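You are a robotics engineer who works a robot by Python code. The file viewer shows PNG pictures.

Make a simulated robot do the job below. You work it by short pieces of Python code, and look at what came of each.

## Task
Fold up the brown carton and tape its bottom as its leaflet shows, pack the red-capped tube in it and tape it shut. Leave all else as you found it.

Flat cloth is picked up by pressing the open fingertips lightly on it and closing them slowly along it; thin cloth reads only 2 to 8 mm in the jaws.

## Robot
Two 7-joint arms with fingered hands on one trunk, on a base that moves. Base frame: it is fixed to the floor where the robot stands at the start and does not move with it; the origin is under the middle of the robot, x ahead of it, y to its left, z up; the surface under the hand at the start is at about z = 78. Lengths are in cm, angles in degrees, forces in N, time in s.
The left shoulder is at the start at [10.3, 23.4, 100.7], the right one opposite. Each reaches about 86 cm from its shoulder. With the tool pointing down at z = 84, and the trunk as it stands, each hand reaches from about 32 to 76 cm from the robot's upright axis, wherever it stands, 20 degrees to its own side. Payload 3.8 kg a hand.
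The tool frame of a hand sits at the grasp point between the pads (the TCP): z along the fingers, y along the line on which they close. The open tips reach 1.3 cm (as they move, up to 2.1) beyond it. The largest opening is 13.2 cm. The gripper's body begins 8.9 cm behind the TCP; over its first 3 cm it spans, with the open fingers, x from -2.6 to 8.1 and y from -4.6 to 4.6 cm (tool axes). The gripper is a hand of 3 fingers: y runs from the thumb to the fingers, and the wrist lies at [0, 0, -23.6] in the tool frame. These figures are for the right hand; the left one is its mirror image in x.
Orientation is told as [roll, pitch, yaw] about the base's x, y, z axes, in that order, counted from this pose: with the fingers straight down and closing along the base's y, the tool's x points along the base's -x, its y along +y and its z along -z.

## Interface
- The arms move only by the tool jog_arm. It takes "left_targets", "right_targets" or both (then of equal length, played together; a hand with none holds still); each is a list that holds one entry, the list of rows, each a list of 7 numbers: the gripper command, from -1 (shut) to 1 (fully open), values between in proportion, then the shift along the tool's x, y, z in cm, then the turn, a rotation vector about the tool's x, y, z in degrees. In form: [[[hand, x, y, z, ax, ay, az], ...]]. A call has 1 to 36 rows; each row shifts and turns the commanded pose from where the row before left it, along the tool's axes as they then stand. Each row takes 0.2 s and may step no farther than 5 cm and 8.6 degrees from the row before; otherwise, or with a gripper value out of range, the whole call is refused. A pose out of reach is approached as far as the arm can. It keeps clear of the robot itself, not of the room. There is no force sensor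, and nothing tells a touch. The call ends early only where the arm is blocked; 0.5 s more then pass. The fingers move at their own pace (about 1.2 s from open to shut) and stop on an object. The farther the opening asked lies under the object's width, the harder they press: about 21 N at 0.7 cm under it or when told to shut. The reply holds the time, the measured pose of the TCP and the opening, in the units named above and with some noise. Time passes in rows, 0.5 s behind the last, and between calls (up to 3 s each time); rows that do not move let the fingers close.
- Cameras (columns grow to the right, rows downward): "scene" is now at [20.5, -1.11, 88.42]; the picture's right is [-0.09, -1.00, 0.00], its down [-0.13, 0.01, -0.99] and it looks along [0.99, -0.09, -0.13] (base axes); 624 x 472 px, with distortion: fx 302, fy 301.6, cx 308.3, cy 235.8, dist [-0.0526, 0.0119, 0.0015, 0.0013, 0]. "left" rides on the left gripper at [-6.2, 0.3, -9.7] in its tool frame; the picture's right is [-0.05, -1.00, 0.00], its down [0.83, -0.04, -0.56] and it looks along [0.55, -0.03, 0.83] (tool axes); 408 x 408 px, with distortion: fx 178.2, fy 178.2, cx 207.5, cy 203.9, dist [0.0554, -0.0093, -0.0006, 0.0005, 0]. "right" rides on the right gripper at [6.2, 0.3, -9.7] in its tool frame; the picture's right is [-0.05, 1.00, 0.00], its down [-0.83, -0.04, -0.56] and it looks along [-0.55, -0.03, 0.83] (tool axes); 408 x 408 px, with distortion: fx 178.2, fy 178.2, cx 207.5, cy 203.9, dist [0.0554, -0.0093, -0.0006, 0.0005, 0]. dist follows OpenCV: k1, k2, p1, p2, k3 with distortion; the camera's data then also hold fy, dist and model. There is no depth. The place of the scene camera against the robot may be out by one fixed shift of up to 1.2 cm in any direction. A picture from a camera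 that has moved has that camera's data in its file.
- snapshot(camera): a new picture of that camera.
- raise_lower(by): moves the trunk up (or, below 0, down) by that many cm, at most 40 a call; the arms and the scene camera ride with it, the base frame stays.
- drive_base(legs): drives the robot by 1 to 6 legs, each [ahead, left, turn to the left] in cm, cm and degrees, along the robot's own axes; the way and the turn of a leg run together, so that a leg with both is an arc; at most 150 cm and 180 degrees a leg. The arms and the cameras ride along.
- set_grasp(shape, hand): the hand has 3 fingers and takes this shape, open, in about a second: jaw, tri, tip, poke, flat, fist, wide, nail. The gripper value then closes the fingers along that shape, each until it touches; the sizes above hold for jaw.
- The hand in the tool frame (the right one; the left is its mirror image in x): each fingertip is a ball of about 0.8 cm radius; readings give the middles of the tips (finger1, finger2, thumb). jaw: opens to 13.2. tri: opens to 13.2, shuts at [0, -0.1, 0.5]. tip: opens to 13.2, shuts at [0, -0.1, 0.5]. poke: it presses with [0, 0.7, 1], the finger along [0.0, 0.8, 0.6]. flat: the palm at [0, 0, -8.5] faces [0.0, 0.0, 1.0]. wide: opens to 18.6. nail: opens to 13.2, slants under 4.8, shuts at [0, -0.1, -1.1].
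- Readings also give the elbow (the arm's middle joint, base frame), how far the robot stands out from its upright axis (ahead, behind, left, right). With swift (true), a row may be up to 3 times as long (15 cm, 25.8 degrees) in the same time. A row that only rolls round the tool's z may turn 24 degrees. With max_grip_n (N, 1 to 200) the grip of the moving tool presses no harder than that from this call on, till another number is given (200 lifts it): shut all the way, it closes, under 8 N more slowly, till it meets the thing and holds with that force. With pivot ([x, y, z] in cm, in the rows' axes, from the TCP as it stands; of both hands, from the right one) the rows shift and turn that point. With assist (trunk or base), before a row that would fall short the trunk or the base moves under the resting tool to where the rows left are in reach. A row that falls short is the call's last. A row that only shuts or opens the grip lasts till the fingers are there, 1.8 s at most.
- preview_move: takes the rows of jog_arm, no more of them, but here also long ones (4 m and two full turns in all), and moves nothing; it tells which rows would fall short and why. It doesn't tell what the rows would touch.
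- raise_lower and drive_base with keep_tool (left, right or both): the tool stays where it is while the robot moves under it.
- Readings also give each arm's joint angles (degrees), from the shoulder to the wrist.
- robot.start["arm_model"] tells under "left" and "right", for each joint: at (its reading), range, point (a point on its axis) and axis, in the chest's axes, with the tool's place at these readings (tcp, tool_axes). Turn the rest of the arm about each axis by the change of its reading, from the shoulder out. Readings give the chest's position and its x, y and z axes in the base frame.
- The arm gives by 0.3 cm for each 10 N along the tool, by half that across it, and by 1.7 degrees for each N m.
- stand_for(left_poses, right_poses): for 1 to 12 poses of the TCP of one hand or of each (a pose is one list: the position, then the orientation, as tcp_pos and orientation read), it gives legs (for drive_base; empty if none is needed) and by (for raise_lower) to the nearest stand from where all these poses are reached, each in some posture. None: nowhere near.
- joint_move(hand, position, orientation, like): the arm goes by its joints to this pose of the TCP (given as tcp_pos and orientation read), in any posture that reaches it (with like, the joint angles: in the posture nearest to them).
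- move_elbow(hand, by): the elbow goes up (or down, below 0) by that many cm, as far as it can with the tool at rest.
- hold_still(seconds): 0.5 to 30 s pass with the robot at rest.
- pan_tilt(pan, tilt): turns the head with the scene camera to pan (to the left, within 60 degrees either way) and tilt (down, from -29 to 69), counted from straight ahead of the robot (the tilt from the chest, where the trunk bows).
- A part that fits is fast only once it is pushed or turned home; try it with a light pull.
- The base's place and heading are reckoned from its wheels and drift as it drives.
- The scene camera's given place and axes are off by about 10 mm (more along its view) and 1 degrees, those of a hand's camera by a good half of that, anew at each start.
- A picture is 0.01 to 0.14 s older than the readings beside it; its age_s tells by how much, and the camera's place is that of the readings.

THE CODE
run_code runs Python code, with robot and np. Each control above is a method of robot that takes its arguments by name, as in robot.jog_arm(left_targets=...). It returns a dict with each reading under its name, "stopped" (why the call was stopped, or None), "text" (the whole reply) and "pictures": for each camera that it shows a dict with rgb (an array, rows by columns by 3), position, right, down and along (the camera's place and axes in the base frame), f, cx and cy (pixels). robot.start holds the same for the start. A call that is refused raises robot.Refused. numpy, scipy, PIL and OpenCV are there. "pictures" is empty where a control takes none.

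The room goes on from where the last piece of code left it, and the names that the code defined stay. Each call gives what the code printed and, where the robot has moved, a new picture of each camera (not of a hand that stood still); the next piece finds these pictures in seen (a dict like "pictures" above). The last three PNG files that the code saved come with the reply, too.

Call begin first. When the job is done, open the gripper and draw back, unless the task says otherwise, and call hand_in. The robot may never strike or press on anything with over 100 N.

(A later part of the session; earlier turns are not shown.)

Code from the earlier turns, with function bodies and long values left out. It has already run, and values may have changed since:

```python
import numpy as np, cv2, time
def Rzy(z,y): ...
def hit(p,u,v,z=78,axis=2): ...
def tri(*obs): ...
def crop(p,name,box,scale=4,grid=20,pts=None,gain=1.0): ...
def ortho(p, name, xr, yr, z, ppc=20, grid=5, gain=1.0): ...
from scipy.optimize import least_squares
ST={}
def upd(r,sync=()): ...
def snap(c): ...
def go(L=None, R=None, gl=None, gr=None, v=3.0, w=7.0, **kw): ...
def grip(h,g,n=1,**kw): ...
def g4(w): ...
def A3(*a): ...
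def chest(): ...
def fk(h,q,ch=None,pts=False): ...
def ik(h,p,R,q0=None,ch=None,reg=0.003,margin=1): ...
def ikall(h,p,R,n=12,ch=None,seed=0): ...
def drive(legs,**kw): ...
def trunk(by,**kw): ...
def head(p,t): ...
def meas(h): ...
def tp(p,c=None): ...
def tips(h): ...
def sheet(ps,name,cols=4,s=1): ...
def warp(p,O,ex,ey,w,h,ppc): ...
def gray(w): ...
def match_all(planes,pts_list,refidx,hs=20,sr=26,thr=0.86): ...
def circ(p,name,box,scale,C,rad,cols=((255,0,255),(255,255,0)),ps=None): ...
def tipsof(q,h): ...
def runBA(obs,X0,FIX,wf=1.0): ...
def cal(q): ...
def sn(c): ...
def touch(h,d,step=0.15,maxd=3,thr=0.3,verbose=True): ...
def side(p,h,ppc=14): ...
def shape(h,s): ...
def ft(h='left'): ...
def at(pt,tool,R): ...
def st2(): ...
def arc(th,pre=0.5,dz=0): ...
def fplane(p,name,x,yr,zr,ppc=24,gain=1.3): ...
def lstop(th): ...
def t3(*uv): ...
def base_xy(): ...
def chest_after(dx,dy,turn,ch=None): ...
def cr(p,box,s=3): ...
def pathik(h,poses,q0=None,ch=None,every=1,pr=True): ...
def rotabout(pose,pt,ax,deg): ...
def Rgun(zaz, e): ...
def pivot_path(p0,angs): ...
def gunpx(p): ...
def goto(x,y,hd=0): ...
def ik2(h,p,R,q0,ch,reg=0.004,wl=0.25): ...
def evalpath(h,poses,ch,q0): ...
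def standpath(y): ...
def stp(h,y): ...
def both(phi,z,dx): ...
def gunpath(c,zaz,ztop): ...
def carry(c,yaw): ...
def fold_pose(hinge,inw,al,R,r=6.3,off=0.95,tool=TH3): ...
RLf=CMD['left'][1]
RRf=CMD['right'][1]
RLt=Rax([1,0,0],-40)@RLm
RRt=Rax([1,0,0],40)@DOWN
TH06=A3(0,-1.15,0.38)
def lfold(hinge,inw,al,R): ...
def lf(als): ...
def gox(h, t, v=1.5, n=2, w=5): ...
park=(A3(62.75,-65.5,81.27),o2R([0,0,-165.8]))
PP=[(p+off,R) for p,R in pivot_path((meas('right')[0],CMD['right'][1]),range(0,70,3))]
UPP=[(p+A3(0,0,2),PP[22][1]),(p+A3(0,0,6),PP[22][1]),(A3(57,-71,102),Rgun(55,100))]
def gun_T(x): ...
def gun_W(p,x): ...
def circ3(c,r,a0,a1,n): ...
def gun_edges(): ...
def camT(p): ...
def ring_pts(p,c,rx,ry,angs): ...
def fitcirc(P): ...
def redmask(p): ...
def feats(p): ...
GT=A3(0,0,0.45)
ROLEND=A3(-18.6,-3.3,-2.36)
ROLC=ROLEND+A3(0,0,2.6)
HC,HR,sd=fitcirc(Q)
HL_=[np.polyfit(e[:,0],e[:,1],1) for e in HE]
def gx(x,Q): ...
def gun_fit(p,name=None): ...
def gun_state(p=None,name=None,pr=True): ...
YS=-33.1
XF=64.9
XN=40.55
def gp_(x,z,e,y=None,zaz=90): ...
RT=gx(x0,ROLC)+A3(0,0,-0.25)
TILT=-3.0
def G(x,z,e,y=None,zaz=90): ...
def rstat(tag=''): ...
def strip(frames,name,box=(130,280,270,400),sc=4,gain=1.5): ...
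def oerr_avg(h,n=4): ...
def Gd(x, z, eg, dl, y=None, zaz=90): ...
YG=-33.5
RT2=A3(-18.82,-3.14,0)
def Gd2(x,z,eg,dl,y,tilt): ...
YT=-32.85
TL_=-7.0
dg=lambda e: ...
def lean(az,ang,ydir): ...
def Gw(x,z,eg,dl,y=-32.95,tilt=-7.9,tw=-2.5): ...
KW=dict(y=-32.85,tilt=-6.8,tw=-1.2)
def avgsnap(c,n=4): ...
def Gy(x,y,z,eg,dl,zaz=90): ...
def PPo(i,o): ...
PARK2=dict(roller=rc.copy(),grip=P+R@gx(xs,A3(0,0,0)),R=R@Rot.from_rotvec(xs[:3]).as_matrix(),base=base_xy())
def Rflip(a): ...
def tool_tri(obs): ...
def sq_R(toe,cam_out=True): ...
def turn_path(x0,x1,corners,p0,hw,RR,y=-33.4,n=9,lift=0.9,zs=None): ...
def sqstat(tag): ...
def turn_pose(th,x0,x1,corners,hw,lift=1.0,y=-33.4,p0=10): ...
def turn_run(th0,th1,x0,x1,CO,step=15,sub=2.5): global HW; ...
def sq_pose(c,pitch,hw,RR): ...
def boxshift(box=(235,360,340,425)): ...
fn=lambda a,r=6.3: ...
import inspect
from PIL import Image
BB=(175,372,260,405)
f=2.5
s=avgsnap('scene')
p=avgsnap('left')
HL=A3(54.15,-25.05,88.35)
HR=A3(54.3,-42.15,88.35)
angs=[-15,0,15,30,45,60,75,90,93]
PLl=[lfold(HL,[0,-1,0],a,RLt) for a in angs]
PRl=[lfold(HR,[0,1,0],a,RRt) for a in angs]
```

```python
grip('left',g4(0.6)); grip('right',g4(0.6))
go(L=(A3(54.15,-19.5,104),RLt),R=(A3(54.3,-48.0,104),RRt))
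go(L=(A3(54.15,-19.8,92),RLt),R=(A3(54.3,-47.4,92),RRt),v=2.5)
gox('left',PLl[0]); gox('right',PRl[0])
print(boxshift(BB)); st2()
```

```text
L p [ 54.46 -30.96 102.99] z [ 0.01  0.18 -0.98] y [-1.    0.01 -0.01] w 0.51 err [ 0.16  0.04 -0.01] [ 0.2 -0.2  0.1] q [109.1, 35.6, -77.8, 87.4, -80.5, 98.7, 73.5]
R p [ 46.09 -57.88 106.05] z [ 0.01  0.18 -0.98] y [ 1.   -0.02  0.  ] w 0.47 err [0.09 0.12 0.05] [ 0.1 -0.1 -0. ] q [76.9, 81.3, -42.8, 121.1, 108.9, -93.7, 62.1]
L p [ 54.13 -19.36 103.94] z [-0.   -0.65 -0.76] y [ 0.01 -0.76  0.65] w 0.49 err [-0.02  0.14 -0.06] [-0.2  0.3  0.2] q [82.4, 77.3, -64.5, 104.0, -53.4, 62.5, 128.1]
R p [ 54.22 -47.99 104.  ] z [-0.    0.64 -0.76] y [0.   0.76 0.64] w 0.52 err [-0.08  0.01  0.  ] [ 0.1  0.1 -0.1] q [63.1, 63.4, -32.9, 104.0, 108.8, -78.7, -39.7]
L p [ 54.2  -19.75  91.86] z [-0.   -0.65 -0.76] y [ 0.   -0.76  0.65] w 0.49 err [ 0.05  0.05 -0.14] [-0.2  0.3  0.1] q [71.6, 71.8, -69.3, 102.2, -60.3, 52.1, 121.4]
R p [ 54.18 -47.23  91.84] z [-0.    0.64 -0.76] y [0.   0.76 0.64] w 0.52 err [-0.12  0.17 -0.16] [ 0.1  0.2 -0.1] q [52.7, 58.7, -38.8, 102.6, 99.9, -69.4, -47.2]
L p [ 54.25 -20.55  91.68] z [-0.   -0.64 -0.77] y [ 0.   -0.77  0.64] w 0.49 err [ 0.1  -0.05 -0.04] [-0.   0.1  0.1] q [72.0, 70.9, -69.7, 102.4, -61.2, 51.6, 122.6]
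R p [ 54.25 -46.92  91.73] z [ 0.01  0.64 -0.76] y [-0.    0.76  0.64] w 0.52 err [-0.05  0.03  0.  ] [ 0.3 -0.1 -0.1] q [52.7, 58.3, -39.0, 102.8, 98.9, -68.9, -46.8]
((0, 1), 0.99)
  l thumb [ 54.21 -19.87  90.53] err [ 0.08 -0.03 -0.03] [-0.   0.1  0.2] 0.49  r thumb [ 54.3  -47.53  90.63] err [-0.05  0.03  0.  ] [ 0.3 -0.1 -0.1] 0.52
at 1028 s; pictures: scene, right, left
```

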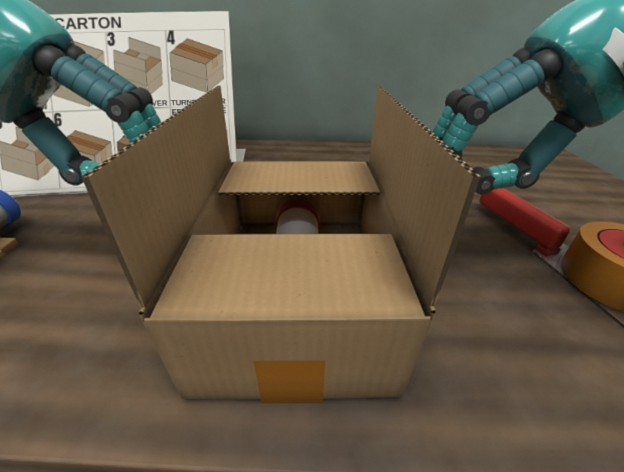

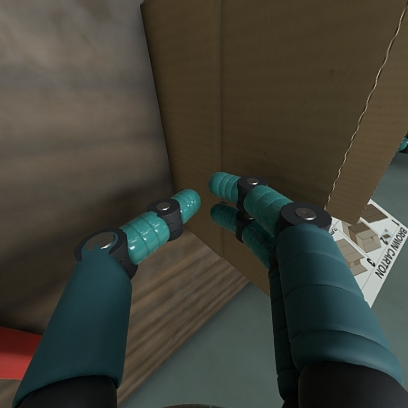

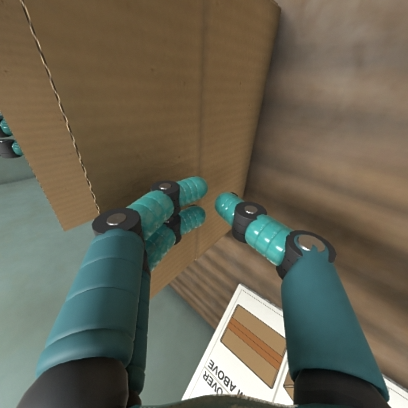

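```python
for seg in ([-8,0,8,15,22,30],[38,45,52,60]):
    ok=go(L=[lfold(HL,[0,-1,0],a,RLt) for a in seg],R=[lfold(HR,[0,1,0],a,RRt) for a in seg],v=0.8,verbose=False)
    print(seg[-1],ok,boxshift(BB)); st2()
    if not ok: break
```

```text
30 True ((0, 1), 0.98)
  l thumb [ 54.43 -24.87  92.62] err [0.29 0.38 0.03] [0.  0.  0.2] 0.62  r thumb [ 54.41 -42.18  92.64] err [ 0.07 -0.27 -0.01] [-0.2  0.1 -0.3] 0.53
60 True ((0, 0), 0.99)
  l thumb [ 54.3  -27.88  91.34] err [0.16 0.28 0.15] [0.  0.  0.3] 0.68  r thumb [ 54.3  -39.16  91.47] err [-0.04 -0.17  0.22] [-0.3  0.  -0.3] 0.68
at 1033 s; pictures: scene, right, left
```

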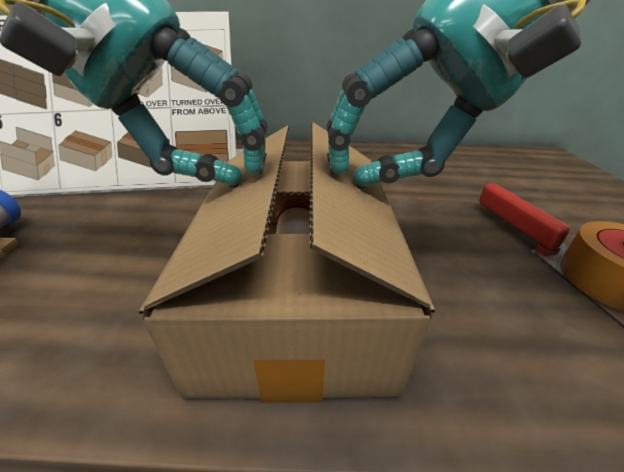

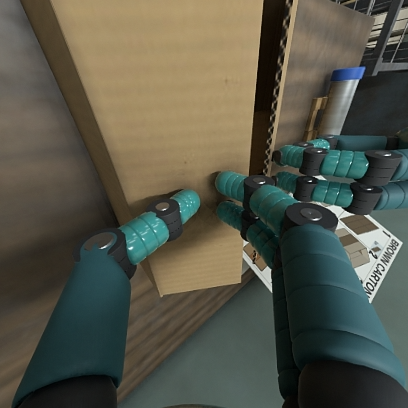

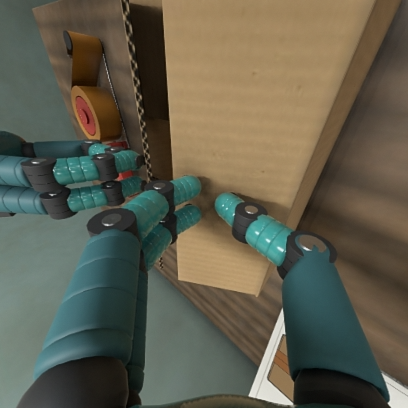

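```python
for seg in ([66,72,78],[82,86],[89],[91],[93]):
    ok=go(L=[lfold(HL,[0,-1,0],a,RLt) for a in seg],R=[lfold(HR,[0,1,0],a,RRt) for a in seg],v=0.6,verbose=False)
    print(seg[-1],ok,boxshift(BB)); st2()
    if not ok: break
s=avgsnap('scene'); crop(s,'s.png',(100,100,480,420),scale=3,grid=20,gain=1.2)
```

```text
78 True ((0, -1), 0.98)
  l thumb [ 54.25 -29.25  90.64] err [ 0.15 -0.03  0.32] [-0.1 -0.1  0.3] 0.49  r thumb [ 54.26 -38.2   90.7 ] err [-0.02 -0.13  0.26] [-0.  -0.2 -0.2] 0.56
86 True ((0, -1), 0.98)
  l thumb [ 54.37 -29.32  90.03] err [0.21 0.1  0.39] [-0.3 -0.1  0.3] 0.59  r thumb [ 54.41 -37.83  89.83] err [ 0.13 -0.07  0.32] [-0.  -0.1 -0.2] 0.48
89 True ((0, -1), 0.98)
  l thumb [ 54.25 -29.61  89.76] err [ 0.09 -0.09  0.35] [-0.3 -0.1  0.3] 0.69  r thumb [ 54.38 -37.59  89.65] err [0.05 0.12 0.27] [-0.  -0.1 -0.2] 0.6
91 True ((0, -1), 0.98)
  l thumb [ 54.35 -29.48  89.5 ] err [0.19 0.1  0.25] [-0.3 -0.1  0.3] 0.68  r thumb [ 54.36 -37.49  89.45] err [0.03 0.16 0.23] [ 0.1 -0.1 -0.1] 0.6
93 True ((0, 0), 0.99)
  l thumb [ 54.33 -29.7   89.34] err [ 0.17 -0.08  0.25] [-0.3 -0.1  0.3] 0.56  r thumb [ 54.55 -37.5   89.41] err [0.21 0.1  0.35] [ 0.1 -0.2 -0.1] 0.59
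at 1036 s; pictures: scene, right, left, s.png
```

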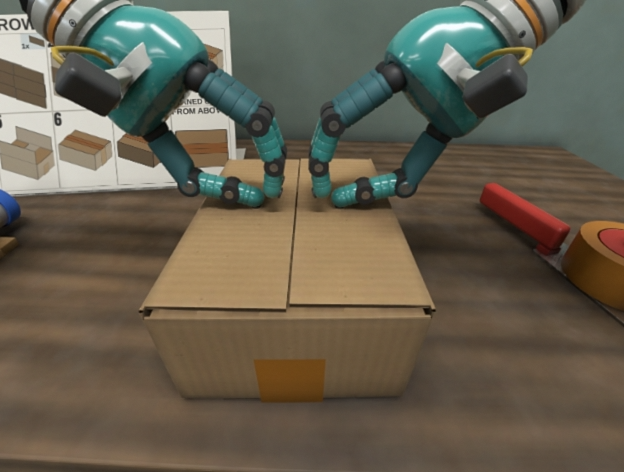

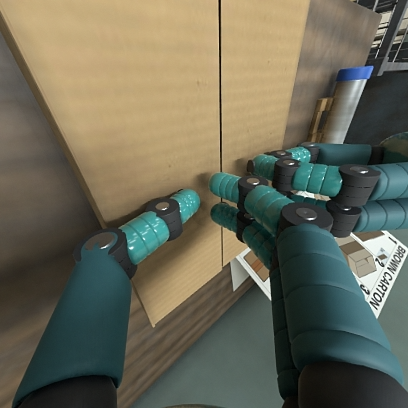

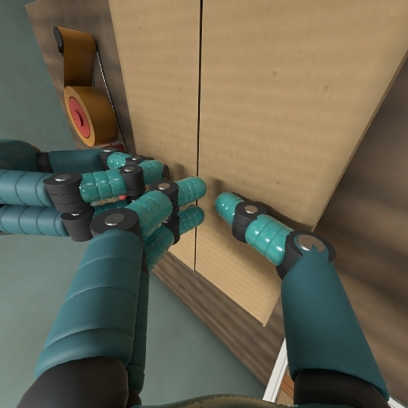

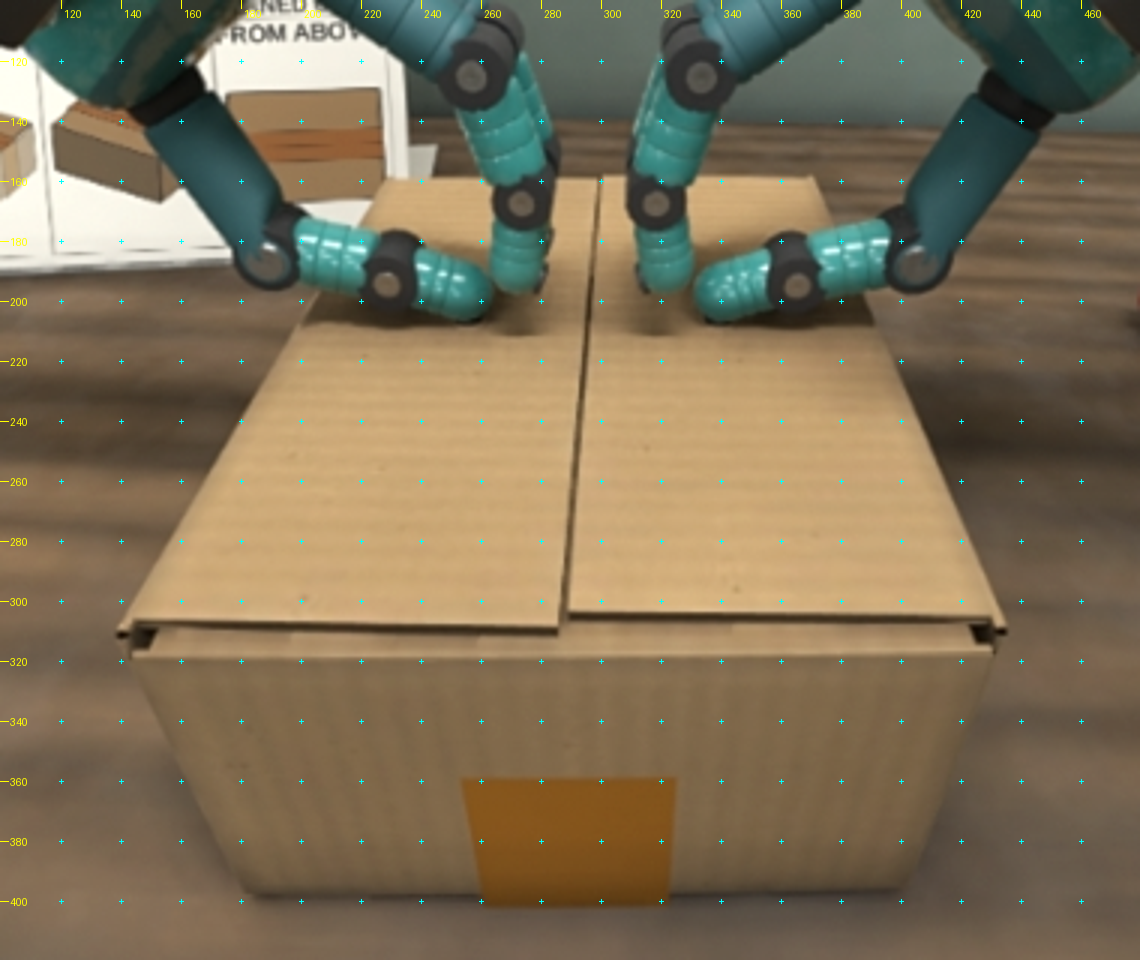

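```python
pl0=avgsnap('left'); pr0=avgsnap('right'); s0=s
upd(robot.hold_still(seconds=25))
seg=[88,80,72,64]
go(L=[lfold(HL,[0,-1,0],a,RLt) for a in seg],R=[lfold(HR,[0,1,0],a,RRt) for a in seg],v=1.0,verbose=False)
go(L=(A3(54.15,-22,100),RLt),R=(A3(54.3,-46,100),RRt))
print(boxshift(BB))
s=avgsnap('scene'); crop(s,'s.png',(100,100,480,420),scale=3,grid=20,gain=1.2)
for nm,u,v in [('seam near',288,305),('seam far',299,159),('NL',143,307),('NR',431,305),('FL',228,159),('FR',371,158)]: print(nm,hit(s0,u,v,z=88.55))
```

```text
L p [ 54.24 -21.94  99.95] z [-0.   -0.64 -0.76] y [ 0.   -0.76  0.64] w 0.57 err [ 0.09  0.06 -0.05] [-0.1  0.1  0.1] q [81.1, 73.6, -67.7, 105.3, -57.6, 56.9, 129.7]
R p [ 54.35 -45.95 100.02] z [ 0.    0.64 -0.77] y [0.   0.77 0.64] w 0.62 err [0.05 0.05 0.02] [-0.1 -0.1 -0.3] q [61.0, 60.1, -35.7, 104.8, 104.0, -75.1, -39.2]
((0, -1), 0.98)
seam near [ 42.35 -33.41  88.55]
seam far [ 65.48 -33.37  88.55]
NL [ 42.02 -24.85  88.55]
NR [ 42.42 -41.92  88.55]
FL [ 65.38 -24.71  88.55]
FR [ 66.08 -42.24  88.55]
at 1064 s; pictures: scene, right, left, s.png
```

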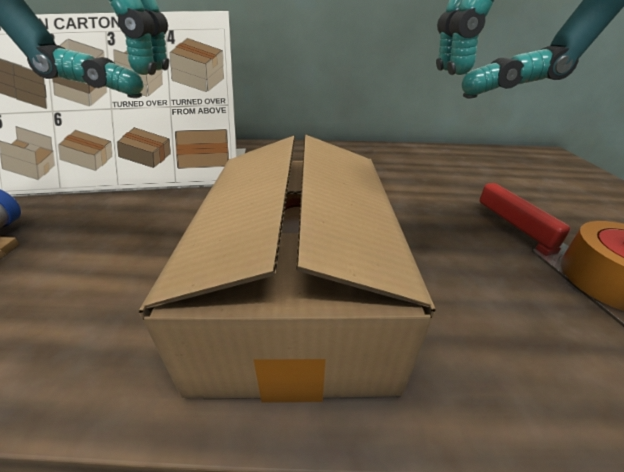

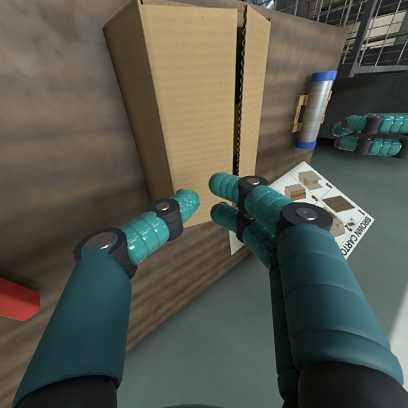

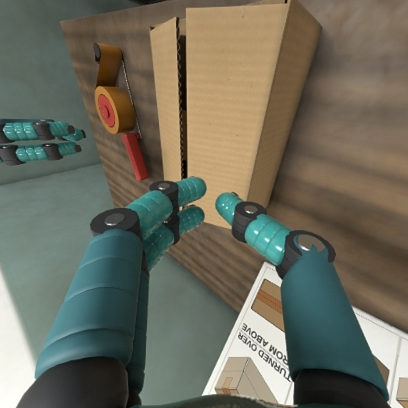

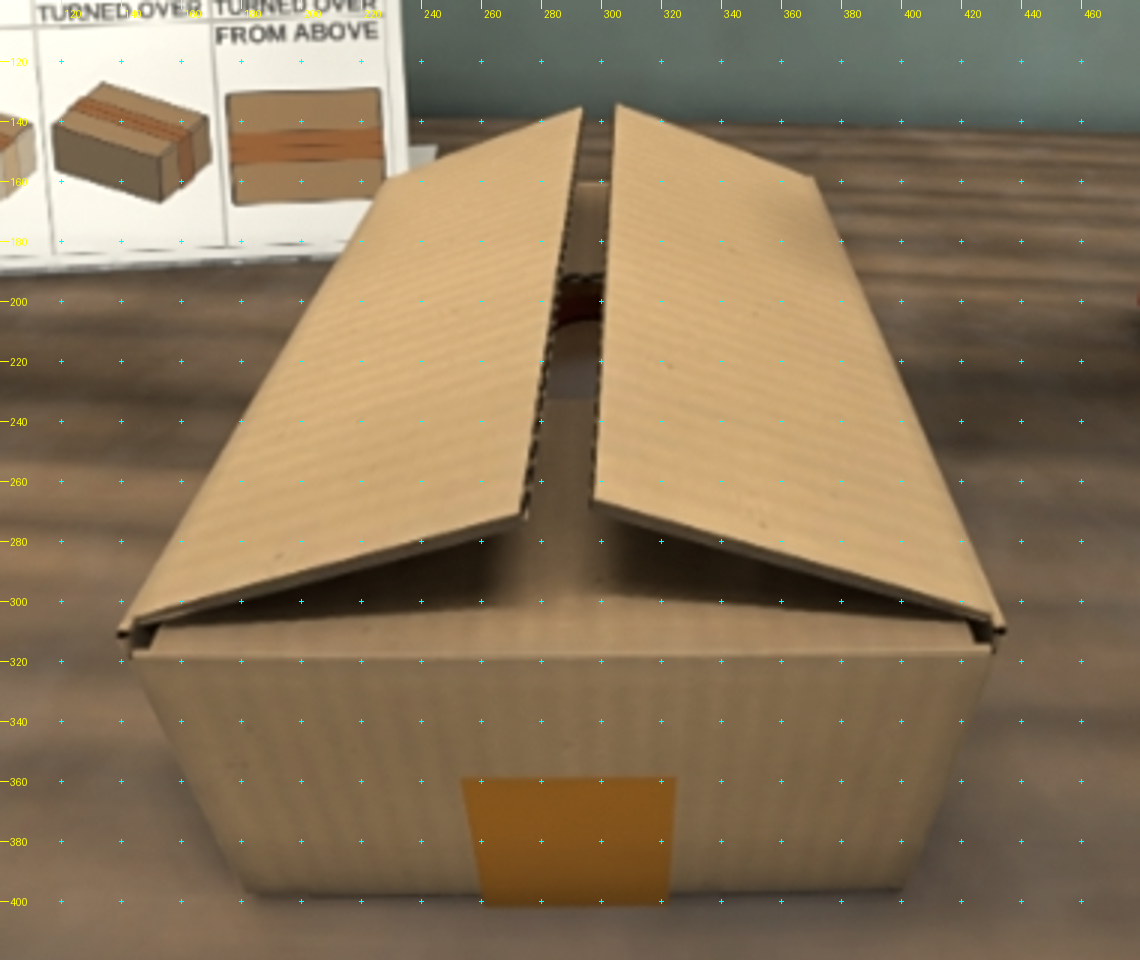

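```python
print(PARK2); print(park)
for i,(p_,R_) in enumerate(PP): print(i,p_.round(2),'x',R_[:,0].round(2),'z',R_[:,2].round(2))
for i,(p_,R_) in enumerate(UPP): print('U',i,p_.round(2),'x',R_[:,0].round(2),'z',R_[:,2].round(2))
print(RT,RT2,TILT,YS,XF,XN,YG,YT,TL_,KW,ROLC)
print(base_xy())
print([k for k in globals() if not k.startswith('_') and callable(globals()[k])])
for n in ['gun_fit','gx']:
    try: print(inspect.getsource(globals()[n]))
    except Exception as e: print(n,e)
```

```text
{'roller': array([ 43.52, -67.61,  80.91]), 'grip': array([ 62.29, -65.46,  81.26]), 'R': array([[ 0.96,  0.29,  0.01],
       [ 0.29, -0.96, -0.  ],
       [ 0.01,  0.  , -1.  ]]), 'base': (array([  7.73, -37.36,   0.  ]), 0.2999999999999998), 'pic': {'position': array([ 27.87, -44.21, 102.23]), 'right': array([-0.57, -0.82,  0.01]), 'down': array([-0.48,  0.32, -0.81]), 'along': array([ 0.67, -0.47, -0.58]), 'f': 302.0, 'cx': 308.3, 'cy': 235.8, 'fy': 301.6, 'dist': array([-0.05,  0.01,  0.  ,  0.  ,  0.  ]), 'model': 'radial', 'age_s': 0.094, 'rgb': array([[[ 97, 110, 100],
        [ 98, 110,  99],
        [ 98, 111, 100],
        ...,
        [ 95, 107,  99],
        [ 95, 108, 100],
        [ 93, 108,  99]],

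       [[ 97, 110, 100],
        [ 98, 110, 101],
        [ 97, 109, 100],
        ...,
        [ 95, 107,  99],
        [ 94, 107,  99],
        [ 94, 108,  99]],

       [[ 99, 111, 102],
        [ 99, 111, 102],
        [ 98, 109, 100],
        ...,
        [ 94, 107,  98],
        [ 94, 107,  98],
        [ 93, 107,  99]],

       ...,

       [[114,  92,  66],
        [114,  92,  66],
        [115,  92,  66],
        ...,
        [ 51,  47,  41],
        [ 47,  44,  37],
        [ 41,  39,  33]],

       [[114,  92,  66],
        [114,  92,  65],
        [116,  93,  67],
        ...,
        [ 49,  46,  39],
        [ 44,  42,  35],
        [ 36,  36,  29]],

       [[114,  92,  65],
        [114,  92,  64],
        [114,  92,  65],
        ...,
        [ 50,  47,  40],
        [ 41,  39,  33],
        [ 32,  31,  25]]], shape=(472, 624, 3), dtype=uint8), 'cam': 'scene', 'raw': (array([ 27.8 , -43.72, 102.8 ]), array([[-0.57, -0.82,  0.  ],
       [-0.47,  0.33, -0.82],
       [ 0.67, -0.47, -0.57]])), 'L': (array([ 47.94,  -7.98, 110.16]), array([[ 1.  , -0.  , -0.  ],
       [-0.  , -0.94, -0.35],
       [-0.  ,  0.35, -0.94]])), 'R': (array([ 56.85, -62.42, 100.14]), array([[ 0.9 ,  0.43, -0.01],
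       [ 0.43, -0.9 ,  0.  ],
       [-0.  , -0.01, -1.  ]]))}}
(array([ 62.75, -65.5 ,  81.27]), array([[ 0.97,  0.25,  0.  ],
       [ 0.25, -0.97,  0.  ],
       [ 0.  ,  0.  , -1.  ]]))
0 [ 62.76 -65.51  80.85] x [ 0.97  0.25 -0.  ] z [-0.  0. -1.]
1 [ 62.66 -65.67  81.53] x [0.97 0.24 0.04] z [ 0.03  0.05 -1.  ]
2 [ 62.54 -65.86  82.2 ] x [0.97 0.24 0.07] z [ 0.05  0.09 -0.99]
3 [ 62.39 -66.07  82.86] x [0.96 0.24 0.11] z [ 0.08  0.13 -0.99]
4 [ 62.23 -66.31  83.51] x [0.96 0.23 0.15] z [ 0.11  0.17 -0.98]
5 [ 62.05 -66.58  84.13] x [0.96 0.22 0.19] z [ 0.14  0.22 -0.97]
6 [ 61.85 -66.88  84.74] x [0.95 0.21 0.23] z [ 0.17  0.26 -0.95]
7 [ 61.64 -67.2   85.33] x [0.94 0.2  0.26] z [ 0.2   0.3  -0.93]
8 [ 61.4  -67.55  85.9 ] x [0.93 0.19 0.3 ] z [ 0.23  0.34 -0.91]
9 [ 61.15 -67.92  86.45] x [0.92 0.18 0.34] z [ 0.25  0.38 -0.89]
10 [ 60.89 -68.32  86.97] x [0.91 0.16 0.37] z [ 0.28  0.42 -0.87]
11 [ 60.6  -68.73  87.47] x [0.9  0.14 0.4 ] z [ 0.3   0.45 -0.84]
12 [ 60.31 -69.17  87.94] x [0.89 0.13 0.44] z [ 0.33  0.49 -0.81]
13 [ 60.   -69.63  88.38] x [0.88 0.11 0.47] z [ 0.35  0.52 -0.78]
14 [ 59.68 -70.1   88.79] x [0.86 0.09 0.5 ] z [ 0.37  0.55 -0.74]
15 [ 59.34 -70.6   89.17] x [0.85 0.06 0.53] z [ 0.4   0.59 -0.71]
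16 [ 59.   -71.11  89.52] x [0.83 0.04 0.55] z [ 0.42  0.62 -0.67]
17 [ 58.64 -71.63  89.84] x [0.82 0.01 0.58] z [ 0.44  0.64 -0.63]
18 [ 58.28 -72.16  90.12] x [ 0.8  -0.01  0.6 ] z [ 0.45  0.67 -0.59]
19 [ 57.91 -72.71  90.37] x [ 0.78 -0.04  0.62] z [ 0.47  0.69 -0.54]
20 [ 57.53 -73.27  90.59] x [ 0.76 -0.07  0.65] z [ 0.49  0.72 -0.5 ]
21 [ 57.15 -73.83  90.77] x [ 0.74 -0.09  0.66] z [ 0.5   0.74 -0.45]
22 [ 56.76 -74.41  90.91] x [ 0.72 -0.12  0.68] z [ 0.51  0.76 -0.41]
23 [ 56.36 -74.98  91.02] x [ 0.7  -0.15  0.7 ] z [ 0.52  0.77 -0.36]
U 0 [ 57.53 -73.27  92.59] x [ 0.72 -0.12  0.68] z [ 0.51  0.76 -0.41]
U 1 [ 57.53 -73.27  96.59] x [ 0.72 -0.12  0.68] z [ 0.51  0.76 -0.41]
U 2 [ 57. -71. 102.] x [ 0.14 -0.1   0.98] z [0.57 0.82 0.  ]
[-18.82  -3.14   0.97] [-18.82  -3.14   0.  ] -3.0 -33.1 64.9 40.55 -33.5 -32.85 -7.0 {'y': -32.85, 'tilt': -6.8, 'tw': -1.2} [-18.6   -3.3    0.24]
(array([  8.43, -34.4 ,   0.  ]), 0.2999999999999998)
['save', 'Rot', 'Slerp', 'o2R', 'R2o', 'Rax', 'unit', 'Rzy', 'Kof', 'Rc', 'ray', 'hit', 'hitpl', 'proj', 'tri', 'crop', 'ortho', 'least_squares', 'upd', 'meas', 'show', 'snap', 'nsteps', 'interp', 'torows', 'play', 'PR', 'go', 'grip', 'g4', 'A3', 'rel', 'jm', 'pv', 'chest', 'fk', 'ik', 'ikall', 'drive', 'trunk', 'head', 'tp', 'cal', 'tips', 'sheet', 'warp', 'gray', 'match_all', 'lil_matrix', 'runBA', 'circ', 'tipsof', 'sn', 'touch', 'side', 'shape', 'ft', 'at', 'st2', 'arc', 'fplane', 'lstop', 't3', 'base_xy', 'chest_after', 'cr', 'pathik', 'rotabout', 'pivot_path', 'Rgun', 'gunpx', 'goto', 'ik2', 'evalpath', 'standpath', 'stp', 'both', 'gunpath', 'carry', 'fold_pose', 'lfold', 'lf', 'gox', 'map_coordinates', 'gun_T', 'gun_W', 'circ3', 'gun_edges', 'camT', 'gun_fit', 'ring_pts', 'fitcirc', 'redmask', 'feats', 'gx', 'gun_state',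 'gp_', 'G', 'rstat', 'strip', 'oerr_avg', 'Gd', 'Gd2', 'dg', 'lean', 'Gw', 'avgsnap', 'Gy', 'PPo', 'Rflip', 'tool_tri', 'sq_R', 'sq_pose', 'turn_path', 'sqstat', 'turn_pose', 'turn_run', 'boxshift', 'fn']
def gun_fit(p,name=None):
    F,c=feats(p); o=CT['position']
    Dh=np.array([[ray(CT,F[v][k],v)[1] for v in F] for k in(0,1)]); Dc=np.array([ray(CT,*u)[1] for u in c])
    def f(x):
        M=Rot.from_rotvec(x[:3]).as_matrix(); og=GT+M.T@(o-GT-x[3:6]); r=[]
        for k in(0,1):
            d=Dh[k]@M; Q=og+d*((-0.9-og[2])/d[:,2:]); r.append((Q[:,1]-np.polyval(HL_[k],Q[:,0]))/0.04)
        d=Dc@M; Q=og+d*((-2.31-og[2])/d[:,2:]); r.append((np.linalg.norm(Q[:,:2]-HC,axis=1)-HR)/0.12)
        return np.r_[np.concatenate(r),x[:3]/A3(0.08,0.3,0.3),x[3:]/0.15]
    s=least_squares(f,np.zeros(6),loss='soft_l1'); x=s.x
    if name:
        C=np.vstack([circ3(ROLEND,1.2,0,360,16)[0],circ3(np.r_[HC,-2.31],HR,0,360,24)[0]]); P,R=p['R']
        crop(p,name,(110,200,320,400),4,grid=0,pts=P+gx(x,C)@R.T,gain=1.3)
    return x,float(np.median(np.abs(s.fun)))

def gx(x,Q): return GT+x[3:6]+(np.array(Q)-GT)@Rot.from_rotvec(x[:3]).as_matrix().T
at 1064 s; pictures: none, as the robot has not moved
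```

```python
Rp=PARK2['R']; Rp=Rzy(A3(0,0,-1),Rp[:,1])
go(L=(A3(50,-12,106),RLt),R=(A3(56,-58,101),RRf),verbose=False)
grip('right',g4(4.5))
go(R=(A3(62.3,-65.46,93),Rp))
q=ST['right_joint angles']
r_=evalpath('right',[(A3(62.3,-65.46,88),Rp)]+PP[:23]+UPP,chest(),q); print(r_[:3]); print(r_[3][[0,1,8,16,23,24,25,26]].round())
head(-35,38)
s=avgsnap('scene'); p=avgsnap('right')
ortho(p,'r.png',(38,74),(-76,-54),82.2,ppc=30,grid=2,gain=1.2)
ortho(s,'s.png',(38,74),(-76,-54),82.2,ppc=30,grid=2,gain=1.2)
```

```text
R p [ 56.03 -57.95 100.97] z [ 0.01  0.18 -0.98] y [ 1.   -0.02  0.  ] w 4.43 err [ 0.03  0.05 -0.03] [ 0.1 -0.  -0.1] q [76.3, 68.0, -48.1, 100.3, 97.2, -94.5, 50.7]
R p [ 62.29 -65.37  92.96] z [ 0.  0. -1.] y [ 0.29 -0.96 -0.  ] w 4.48 err [-0.01  0.09 -0.04] [ 0.2 -0.2  0.1] q [75.3, 62.4, -56.3, 82.3, 84.6, -92.6, 108.3]
(0.0, 27, 35)
[[ 72.  61. -59.  81.  82. -87. 108.]
 [ 68.  56. -62.  74.  79. -81. 107.]
 [ 56.  71. -50.  88.  92. -65. 100.]
 [ 32.  80. -31.  90. 119. -49.  74.]
 [ 12.  70.  -6.  83. 136. -57.  49.]
 [ 13.  70.  -5.  85. 135. -56.  53.]
 [ 12.  74.  -2.  88. 135. -56.  57.]
 [ 10.  54.  15.  90. 137. -61.  22.]]
at 1072 s; pictures: scene, right, left, r.png, s.png
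```

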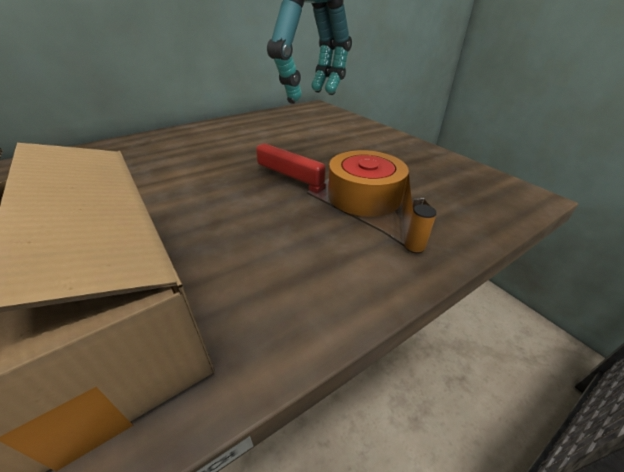

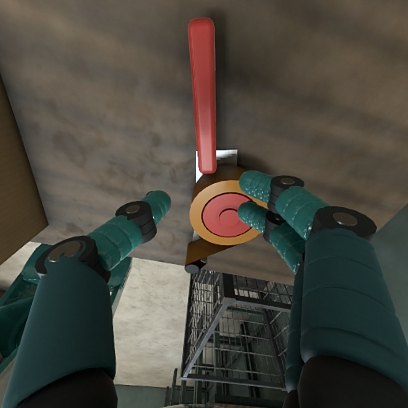

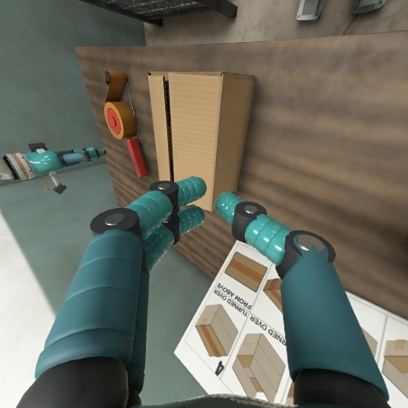

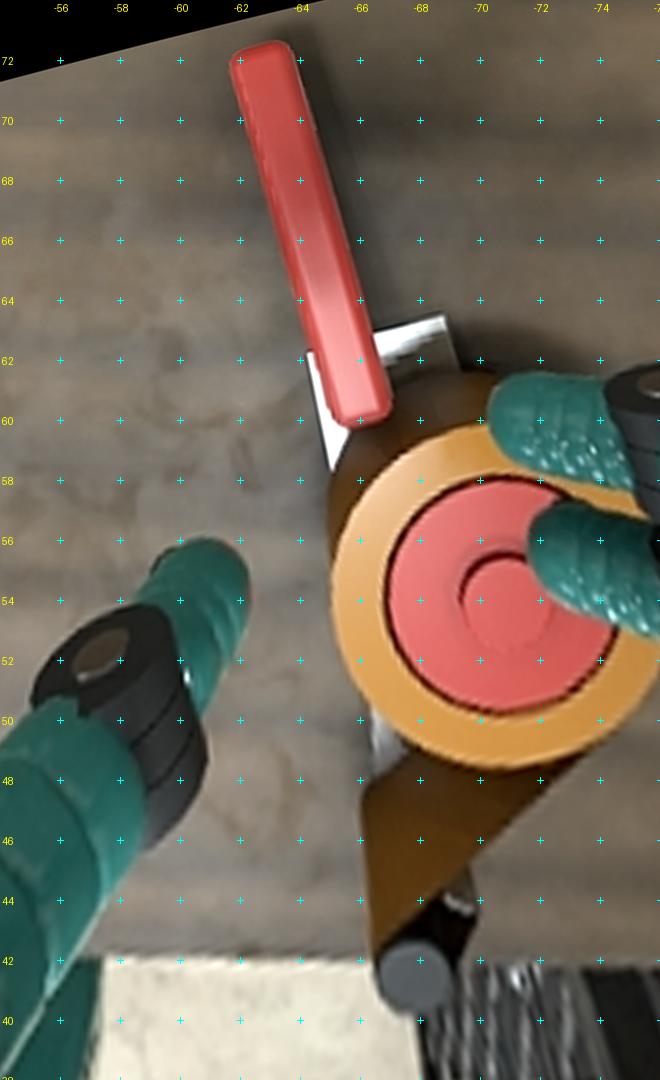

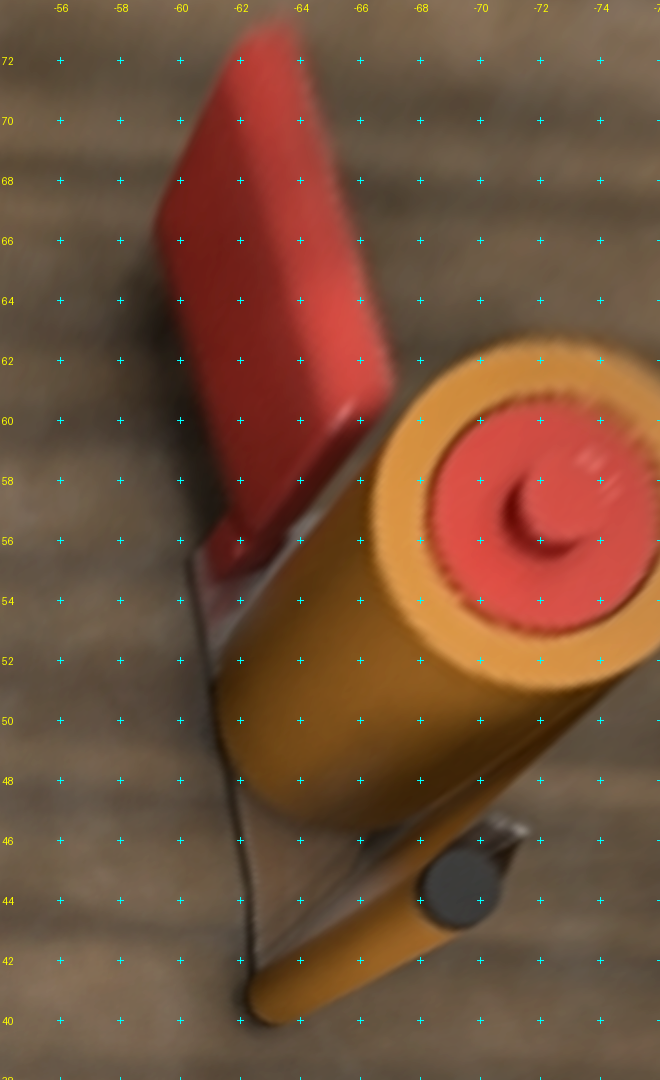

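```python
print(HC,HR,HL_,GT,ROLEND)
def gun_locate(p,name=None):
    rgb=p['rgb'].astype(float); m=((rgb[...,0]>1.55*rgb[...,1])&(rgb[...,0]>90)&(rgb[...,0]>1.55*rgb[...,2])&(rgb[...,1]<1.35*rgb[...,2]+12)).astype('u1')
    n,lab,stt,cen=cv2.connectedComponentsWithStats(m)
    idx=sorted(range(1,n),key=lambda i:-stt[i,4])[:3]
    if name: Image.fromarray((m*255).astype('u1')).resize((816,816)).save(name)
    return [(i,stt[i].tolist(),cen[i].round(1)) for i in idx],lab
o_,lab=gun_locate(p,'m.png'); print(o_)
crop(p,'r.png',(170,0,290,290),scale=4,grid=10,gain=1.2,pts=[A3(62.3,-65.46,93-11.73)+Rp@A3(HC[0]+HR*np.cos(a),HC[1]+HR*np.sin(a),-2.31) for a in np.linspace(0,6.28,24)]+[A3(62.3,-65.46,81.27)+Rp@A3(x,np.polyval(HL_[k],x),-0.9) for x in (-2,0,2,4,6,8,10) for k in (0,1)])
```

```text
[-7.76  2.54] [ 54.3  -42.15  88.35] [array([ 0.01, -1.2 ]), array([0.  , 1.04])] [0.   0.   0.45] [-18.6   -3.3   -2.36]
[(1, [188, 18, 29, 156, 3276], array([203.3,  86.1])), (2, [203, 193, 47, 44, 1429], array([224.6, 215.1]))]
Traceback (most recent call last):
  File "code209", line 9, in <module>
    crop(p,'r.png',(170,0,290,290),scale=4,grid=10,gain=1.2,pts=[A3(62.3,-65.46,93-11.73)+Rp@A3(HC[0]+HR*np.cos(a),HC[1]+HR*np.sin(a),-2.31) for a in np.linspace(0,6.28,24)]+[A3(62.3,-65.46,81.27)+Rp@A3(x,np.polyval(HL_[k],x),-0.9) for x in (-2,0,2,4,6,8,10) for k in (0,1)])
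                                                                                             ~~^^^^^^^^^^^^^^^^^^^^^^^^^^^^^^^^^^^^^^^^^^^^^
ValueError: setting an array element with a sequence. The requested array has an inhomogeneous shape after 1 dimensions. The detected shape was (3,) + inhomogeneous part.
at 1072 s; pictures: m.png
```

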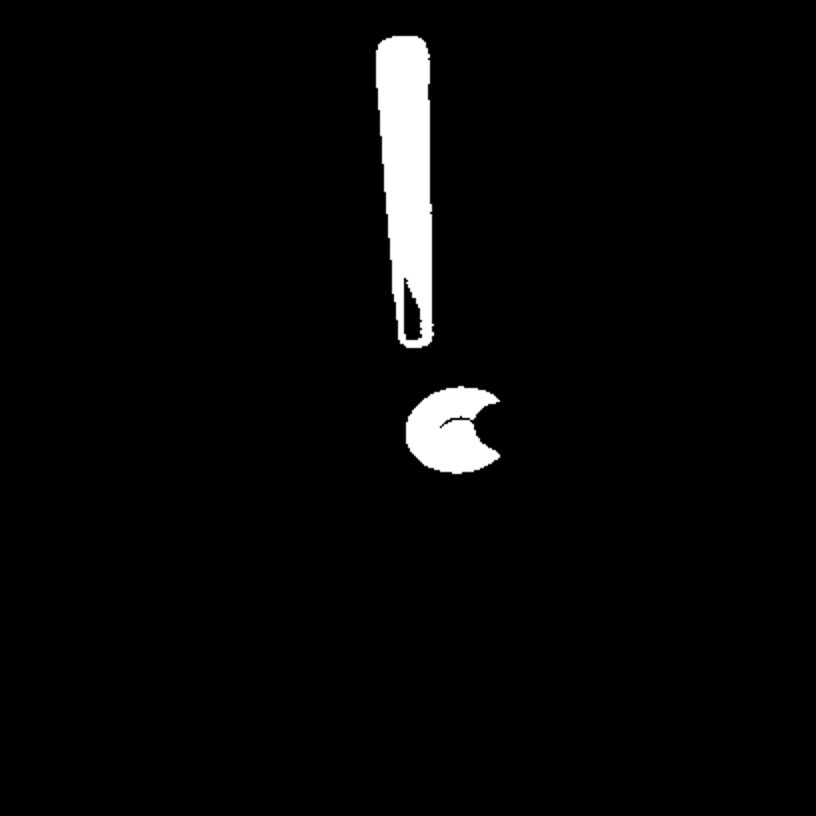

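```python
def gun_flat(p):
    o_,lab=gun_locate(p)
    hub=[i for i,st_,c in o_[:2] if st_[3]<1.6*st_[2]][0]; hd=[i for i,st_,c in o_[:2] if i!=hub][0]
    def cont(i):
        cs,_=cv2.findContours(cv2.resize((lab==i).astype('u1'),None,fx=4,fy=4,interpolation=cv2.INTER_NEAREST),cv2.RETR_EXTERNAL,cv2.CHAIN_APPROX_NONE); return (max(cs,key=len)[:,0,:]+0.5)/4-0.5
    C=np.array([hit(p,u,v,z=83.58)[:2] for u,v in cont(hub)[::4]])
    r=least_squares(lambda x:(np.linalg.norm(C-x[:2],axis=1)-x[2])/0.05,np.r_[C.mean(0),3.6],loss='cauchy').x
    H=np.array([hit(p,u,v,z=82.17)[:2] for u,v in cont(hd)[::3]])
    c=H.mean(0); d=np.linalg.svd(H-c)[2][0]; d=d*np.sign(d@(c-r[:2]))
    for it in range(2):
        nn=np.array([d[1],-d[0]]); t=(H-c)@d; w=(H-c)@nn; k=(t>t.min()+1.5)&(t<t.max()-1.5)
        l0=np.polyfit(t[k&(w>0)],w[k&(w>0)],1); l1=np.polyfit(t[k&(w<0)],w[k&(w<0)],1); m=(l0+l1)/2
        c=c+nn*m[1]; d=d+nn*m[0]; d/=np.linalg.norm(d)
    th=(r[:2]-c)@d; grip_=c+d*(th-HC[0])+nn*0.08
    print('hub',r.round(2),'hub lateral',((r[:2]-grip_)@nn).round(2),'dir',np.degrees(np.arctan2(d[1],d[0])).round(1),'width',(l0[1]-l1[1]).round(2),'ends',(t.min()-th+HC[0]).round(2),(t.max()-th+HC[0]).round(2),'grip',grip_.round(2))
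    return grip_,d,r
gp,gd,hr=gun_flat(p)
```

```text
hub [ 55.12 -70.33   3.55] hub lateral 2.55 dir 16.3 width 2.17 ends -2.09 11.15 grip [ 61.85 -65.7 ]
at 1072 s; pictures: none, as the robot has not moved
```

```python
HR=3.55
Rp3=np.c_[A3(gd[0],gd[1],0),A3(gd[1],-gd[0],0),A3(0,0,-1)]; park3=(A3(gp[0],gp[1],81.27),Rp3)
Mz=Rp3@park[1].T
PP3=[(park3[0]+Mz@(p_-park[0]),Mz@R_) for p_,R_ in PP]
go(R=(park3[0]+A3(0,0,4),Rp3),v=2.5,verbose=False)
gox('right',park3,v=1.0)
p=avgsnap('right'); F_,c_=feats(p)
Q=np.array([hit(p,u,v,z=83.58) for u,v in c_]); P,R=p['R']; print(fitcirc((Q-P)@R))
gun_state(p,'r.png')
```

```text
R p [ 61.78 -65.76  81.27] z [-0. -0. -1.] y [ 0.28 -0.96  0.  ] w 4.48 err [-0.02 -0.06 -0.05] [0.  0.2 0. ] q [66.6, 57.3, -60.6, 77.8, 78.4, -81.2, 106.7]
(array([-7.73,  2.49]), np.float64(3.6208845859467527), np.float64(0.051001137759321545))
gun rot [-0.2  0.1  0.2] sh [ 0.22 -0.08  0.08] res 0.25 roller [ 43.18 -67.69  80.91] axis [ 0.   -0.01 -1.  ]
at 1076 s; pictures: scene, right, r.png
```

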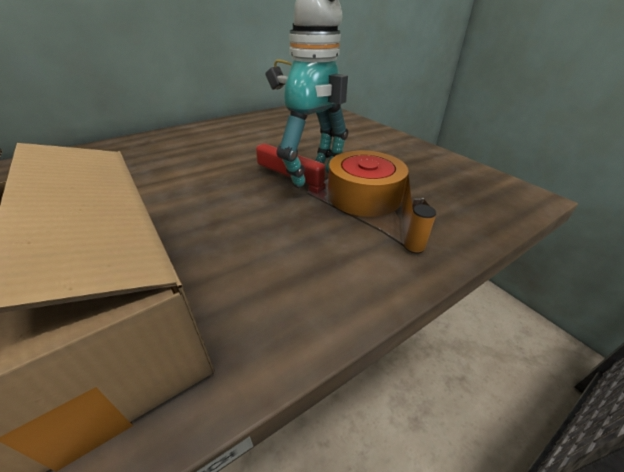

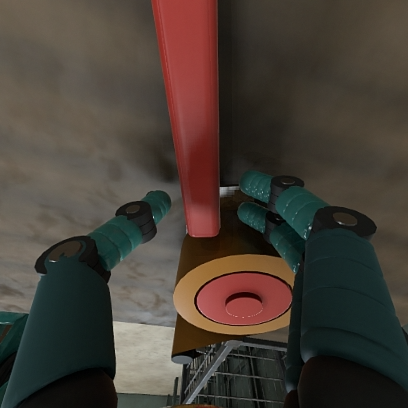

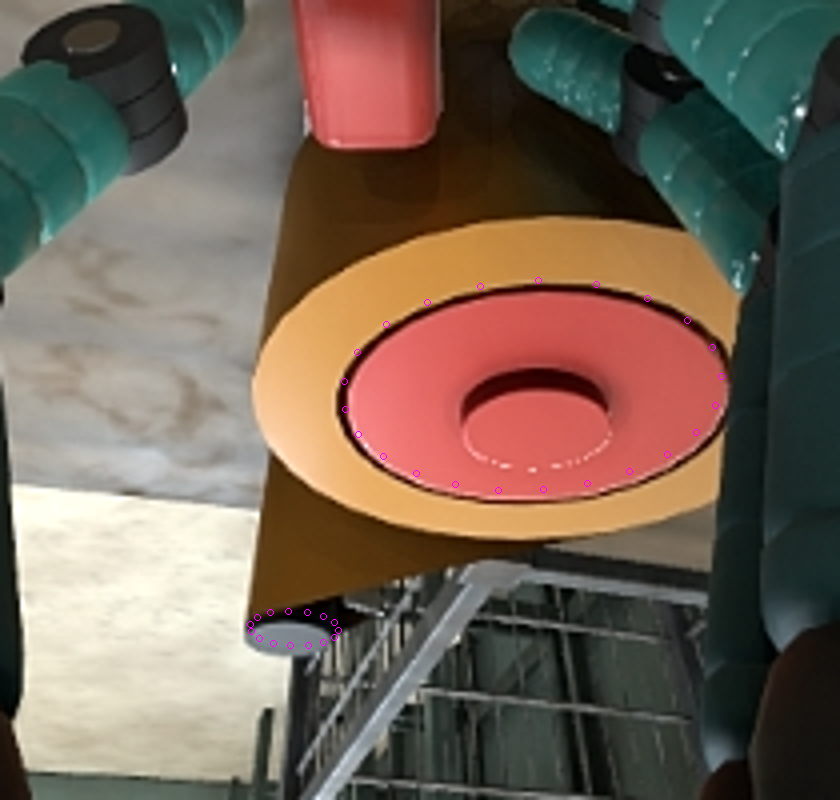

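```python
HR=3.6
park3=(park3[0]+Rp3[:,0]*0.25+Rp3[:,1]*(-0.05),Rp3)
PP3=[(park3[0]+Mz@(p_-park[0]),Mz@R_) for p_,R_ in PP]
gox('right',(park3[0]+A3(0,0,-0.1),Rp3),v=0.5)
gun_state()
grip('right',-1,n=2)
rstat('pinched')
go(R=PP3[1:8],v=1.0,w=4,verbose=False); rstat('7')
go(R=PP3[8:16],v=1.0,w=4,verbose=False); rstat('15')
go(R=PP3[16:23],v=1.0,w=4,verbose=False); rstat('22')
```

```text
R p [ 62.01 -65.46  81.18] z [ 0.  0. -1.] y [ 0.28 -0.96  0.  ] w 4.48 err [ 0.02  0.12 -0.12] [ 0.2 -0.   0.1] q [66.7, 56.9, -60.6, 77.2, 78.3, -81.2, 106.5]
gun rot [-0.   0.5  0.4] sh [-0.07  0.05  0.03] res 0.21 roller [ 43.17 -67.53  80.74] axis [ 0.01  0.   -1.  ]
R p [ 62.04 -65.46  81.08] z [ 0.  0. -1.] y [ 0.28 -0.96  0.  ] w 1.72 err [ 0.05  0.12 -0.22] [ 0.2 -0.   0.1] q [66.7, 56.8, -60.6, 77.1, 78.2, -81.2, 106.5]
pinched rot [0.1 0.3 0.3] sh [-0.1   0.04 -0.01] roller [ 43.17 -67.55  80.99] ax [ 0.01  0.   -1.  ] perr [ 0.05  0.12 -0.22] oerr [ 0.2  0.1 -0.1] w 1.72 | L [ 50.08 -11.92 105.99]
7 rot [1.2 0.3 0.3] sh [-0.18  0.05  0.05] roller [ 42.66 -68.7   80.95] ax [ 0.19  0.32 -0.93] perr [ 0.14 -0.02 -0.01] oerr [-0.3  0.3 -0.1] w 1.76 | L [ 50.07 -11.92 106.03]
15 rot [ 1.   0.7 -0. ] sh [-0.32  0.    0.14] roller [ 41.72 -69.64  80.62] ax [ 0.38  0.61 -0.69] perr [0.01 0.13 0.04] oerr [-0.3 -0.1  0.1] w 1.76 | L [ 50.07 -11.9  105.98]
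22 rot [1.4 0.4 0.2] sh [-0.3  -0.05  0.12] roller [ 41.19 -70.32  80.09] ax [ 0.48  0.79 -0.39] perr [0.05 0.32 0.06] oerr [-0.   0.  -0.1] w 1.83 | L [ 50.07 -11.88 105.97]
at 1085 s; pictures: scene, right
```

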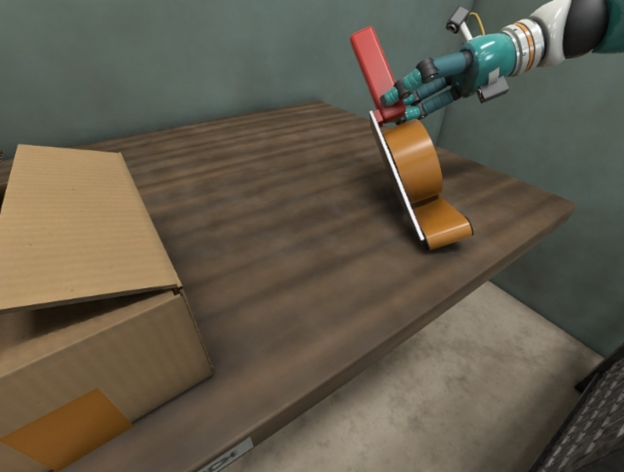

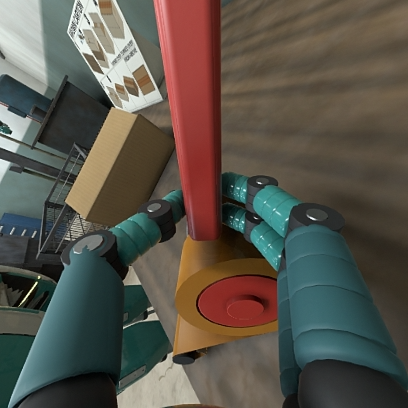

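```python
UPP3=[(park3[0]+Mz@(p_-park[0]),Mz@R_) for p_,R_ in UPP[:2]]+[UPP[2]]
go(R=UPP3[:2],v=1.2,w=4,verbose=False); rstat('lift')
go(R=UPP3[2],v=1.5,w=4); p=rstat('up')
print(ST['trunk travel left (down, up)'],chest())
s=avgsnap('scene'); crop(s,'s.png',(250,0,624,330),scale=3,grid=0,gain=1.2)
```

```text
lift rot [ 2.6  5.3 -2.5] sh [-0.4   0.04  0.2 ] roller [ 43.07 -68.49  84.46] ax [ 0.52  0.79 -0.31] perr [0.13 0.27 0.05] oerr [0.2 0.  0. ] w 1.84 | L [ 50.09 -11.92 106.01]
R p [ 57.06 -70.87 101.99] z [ 0.58  0.82 -0.  ] y [ 0.8  -0.57 -0.18] w 1.73 err [ 0.06  0.13 -0.01] [ 0.1  0.2 -0.2] q [9.2, 56.0, 11.9, 90.1, 140.2, -59.0, 20.0]
up rot [ 0.1  2.  -0.2] sh [-0.44 -0.02  0.2 ] roller [ 52.16 -66.39  83.83] ax [0.58 0.81 0.03] perr [ 0.06  0.13 -0.01] oerr [-0.2  0.   0.2] w 1.73 | L [ 50.06 -12.11 105.95]
[-46.9, 1.2] (array([  7.92, -34.66, 117.34]), array([[ 0.98, -0.  ,  0.18],
       [ 0.  ,  1.  ,  0.  ],
       [-0.18,  0.  ,  0.98]]))
at 1089 s; pictures: scene, right, s.png
```

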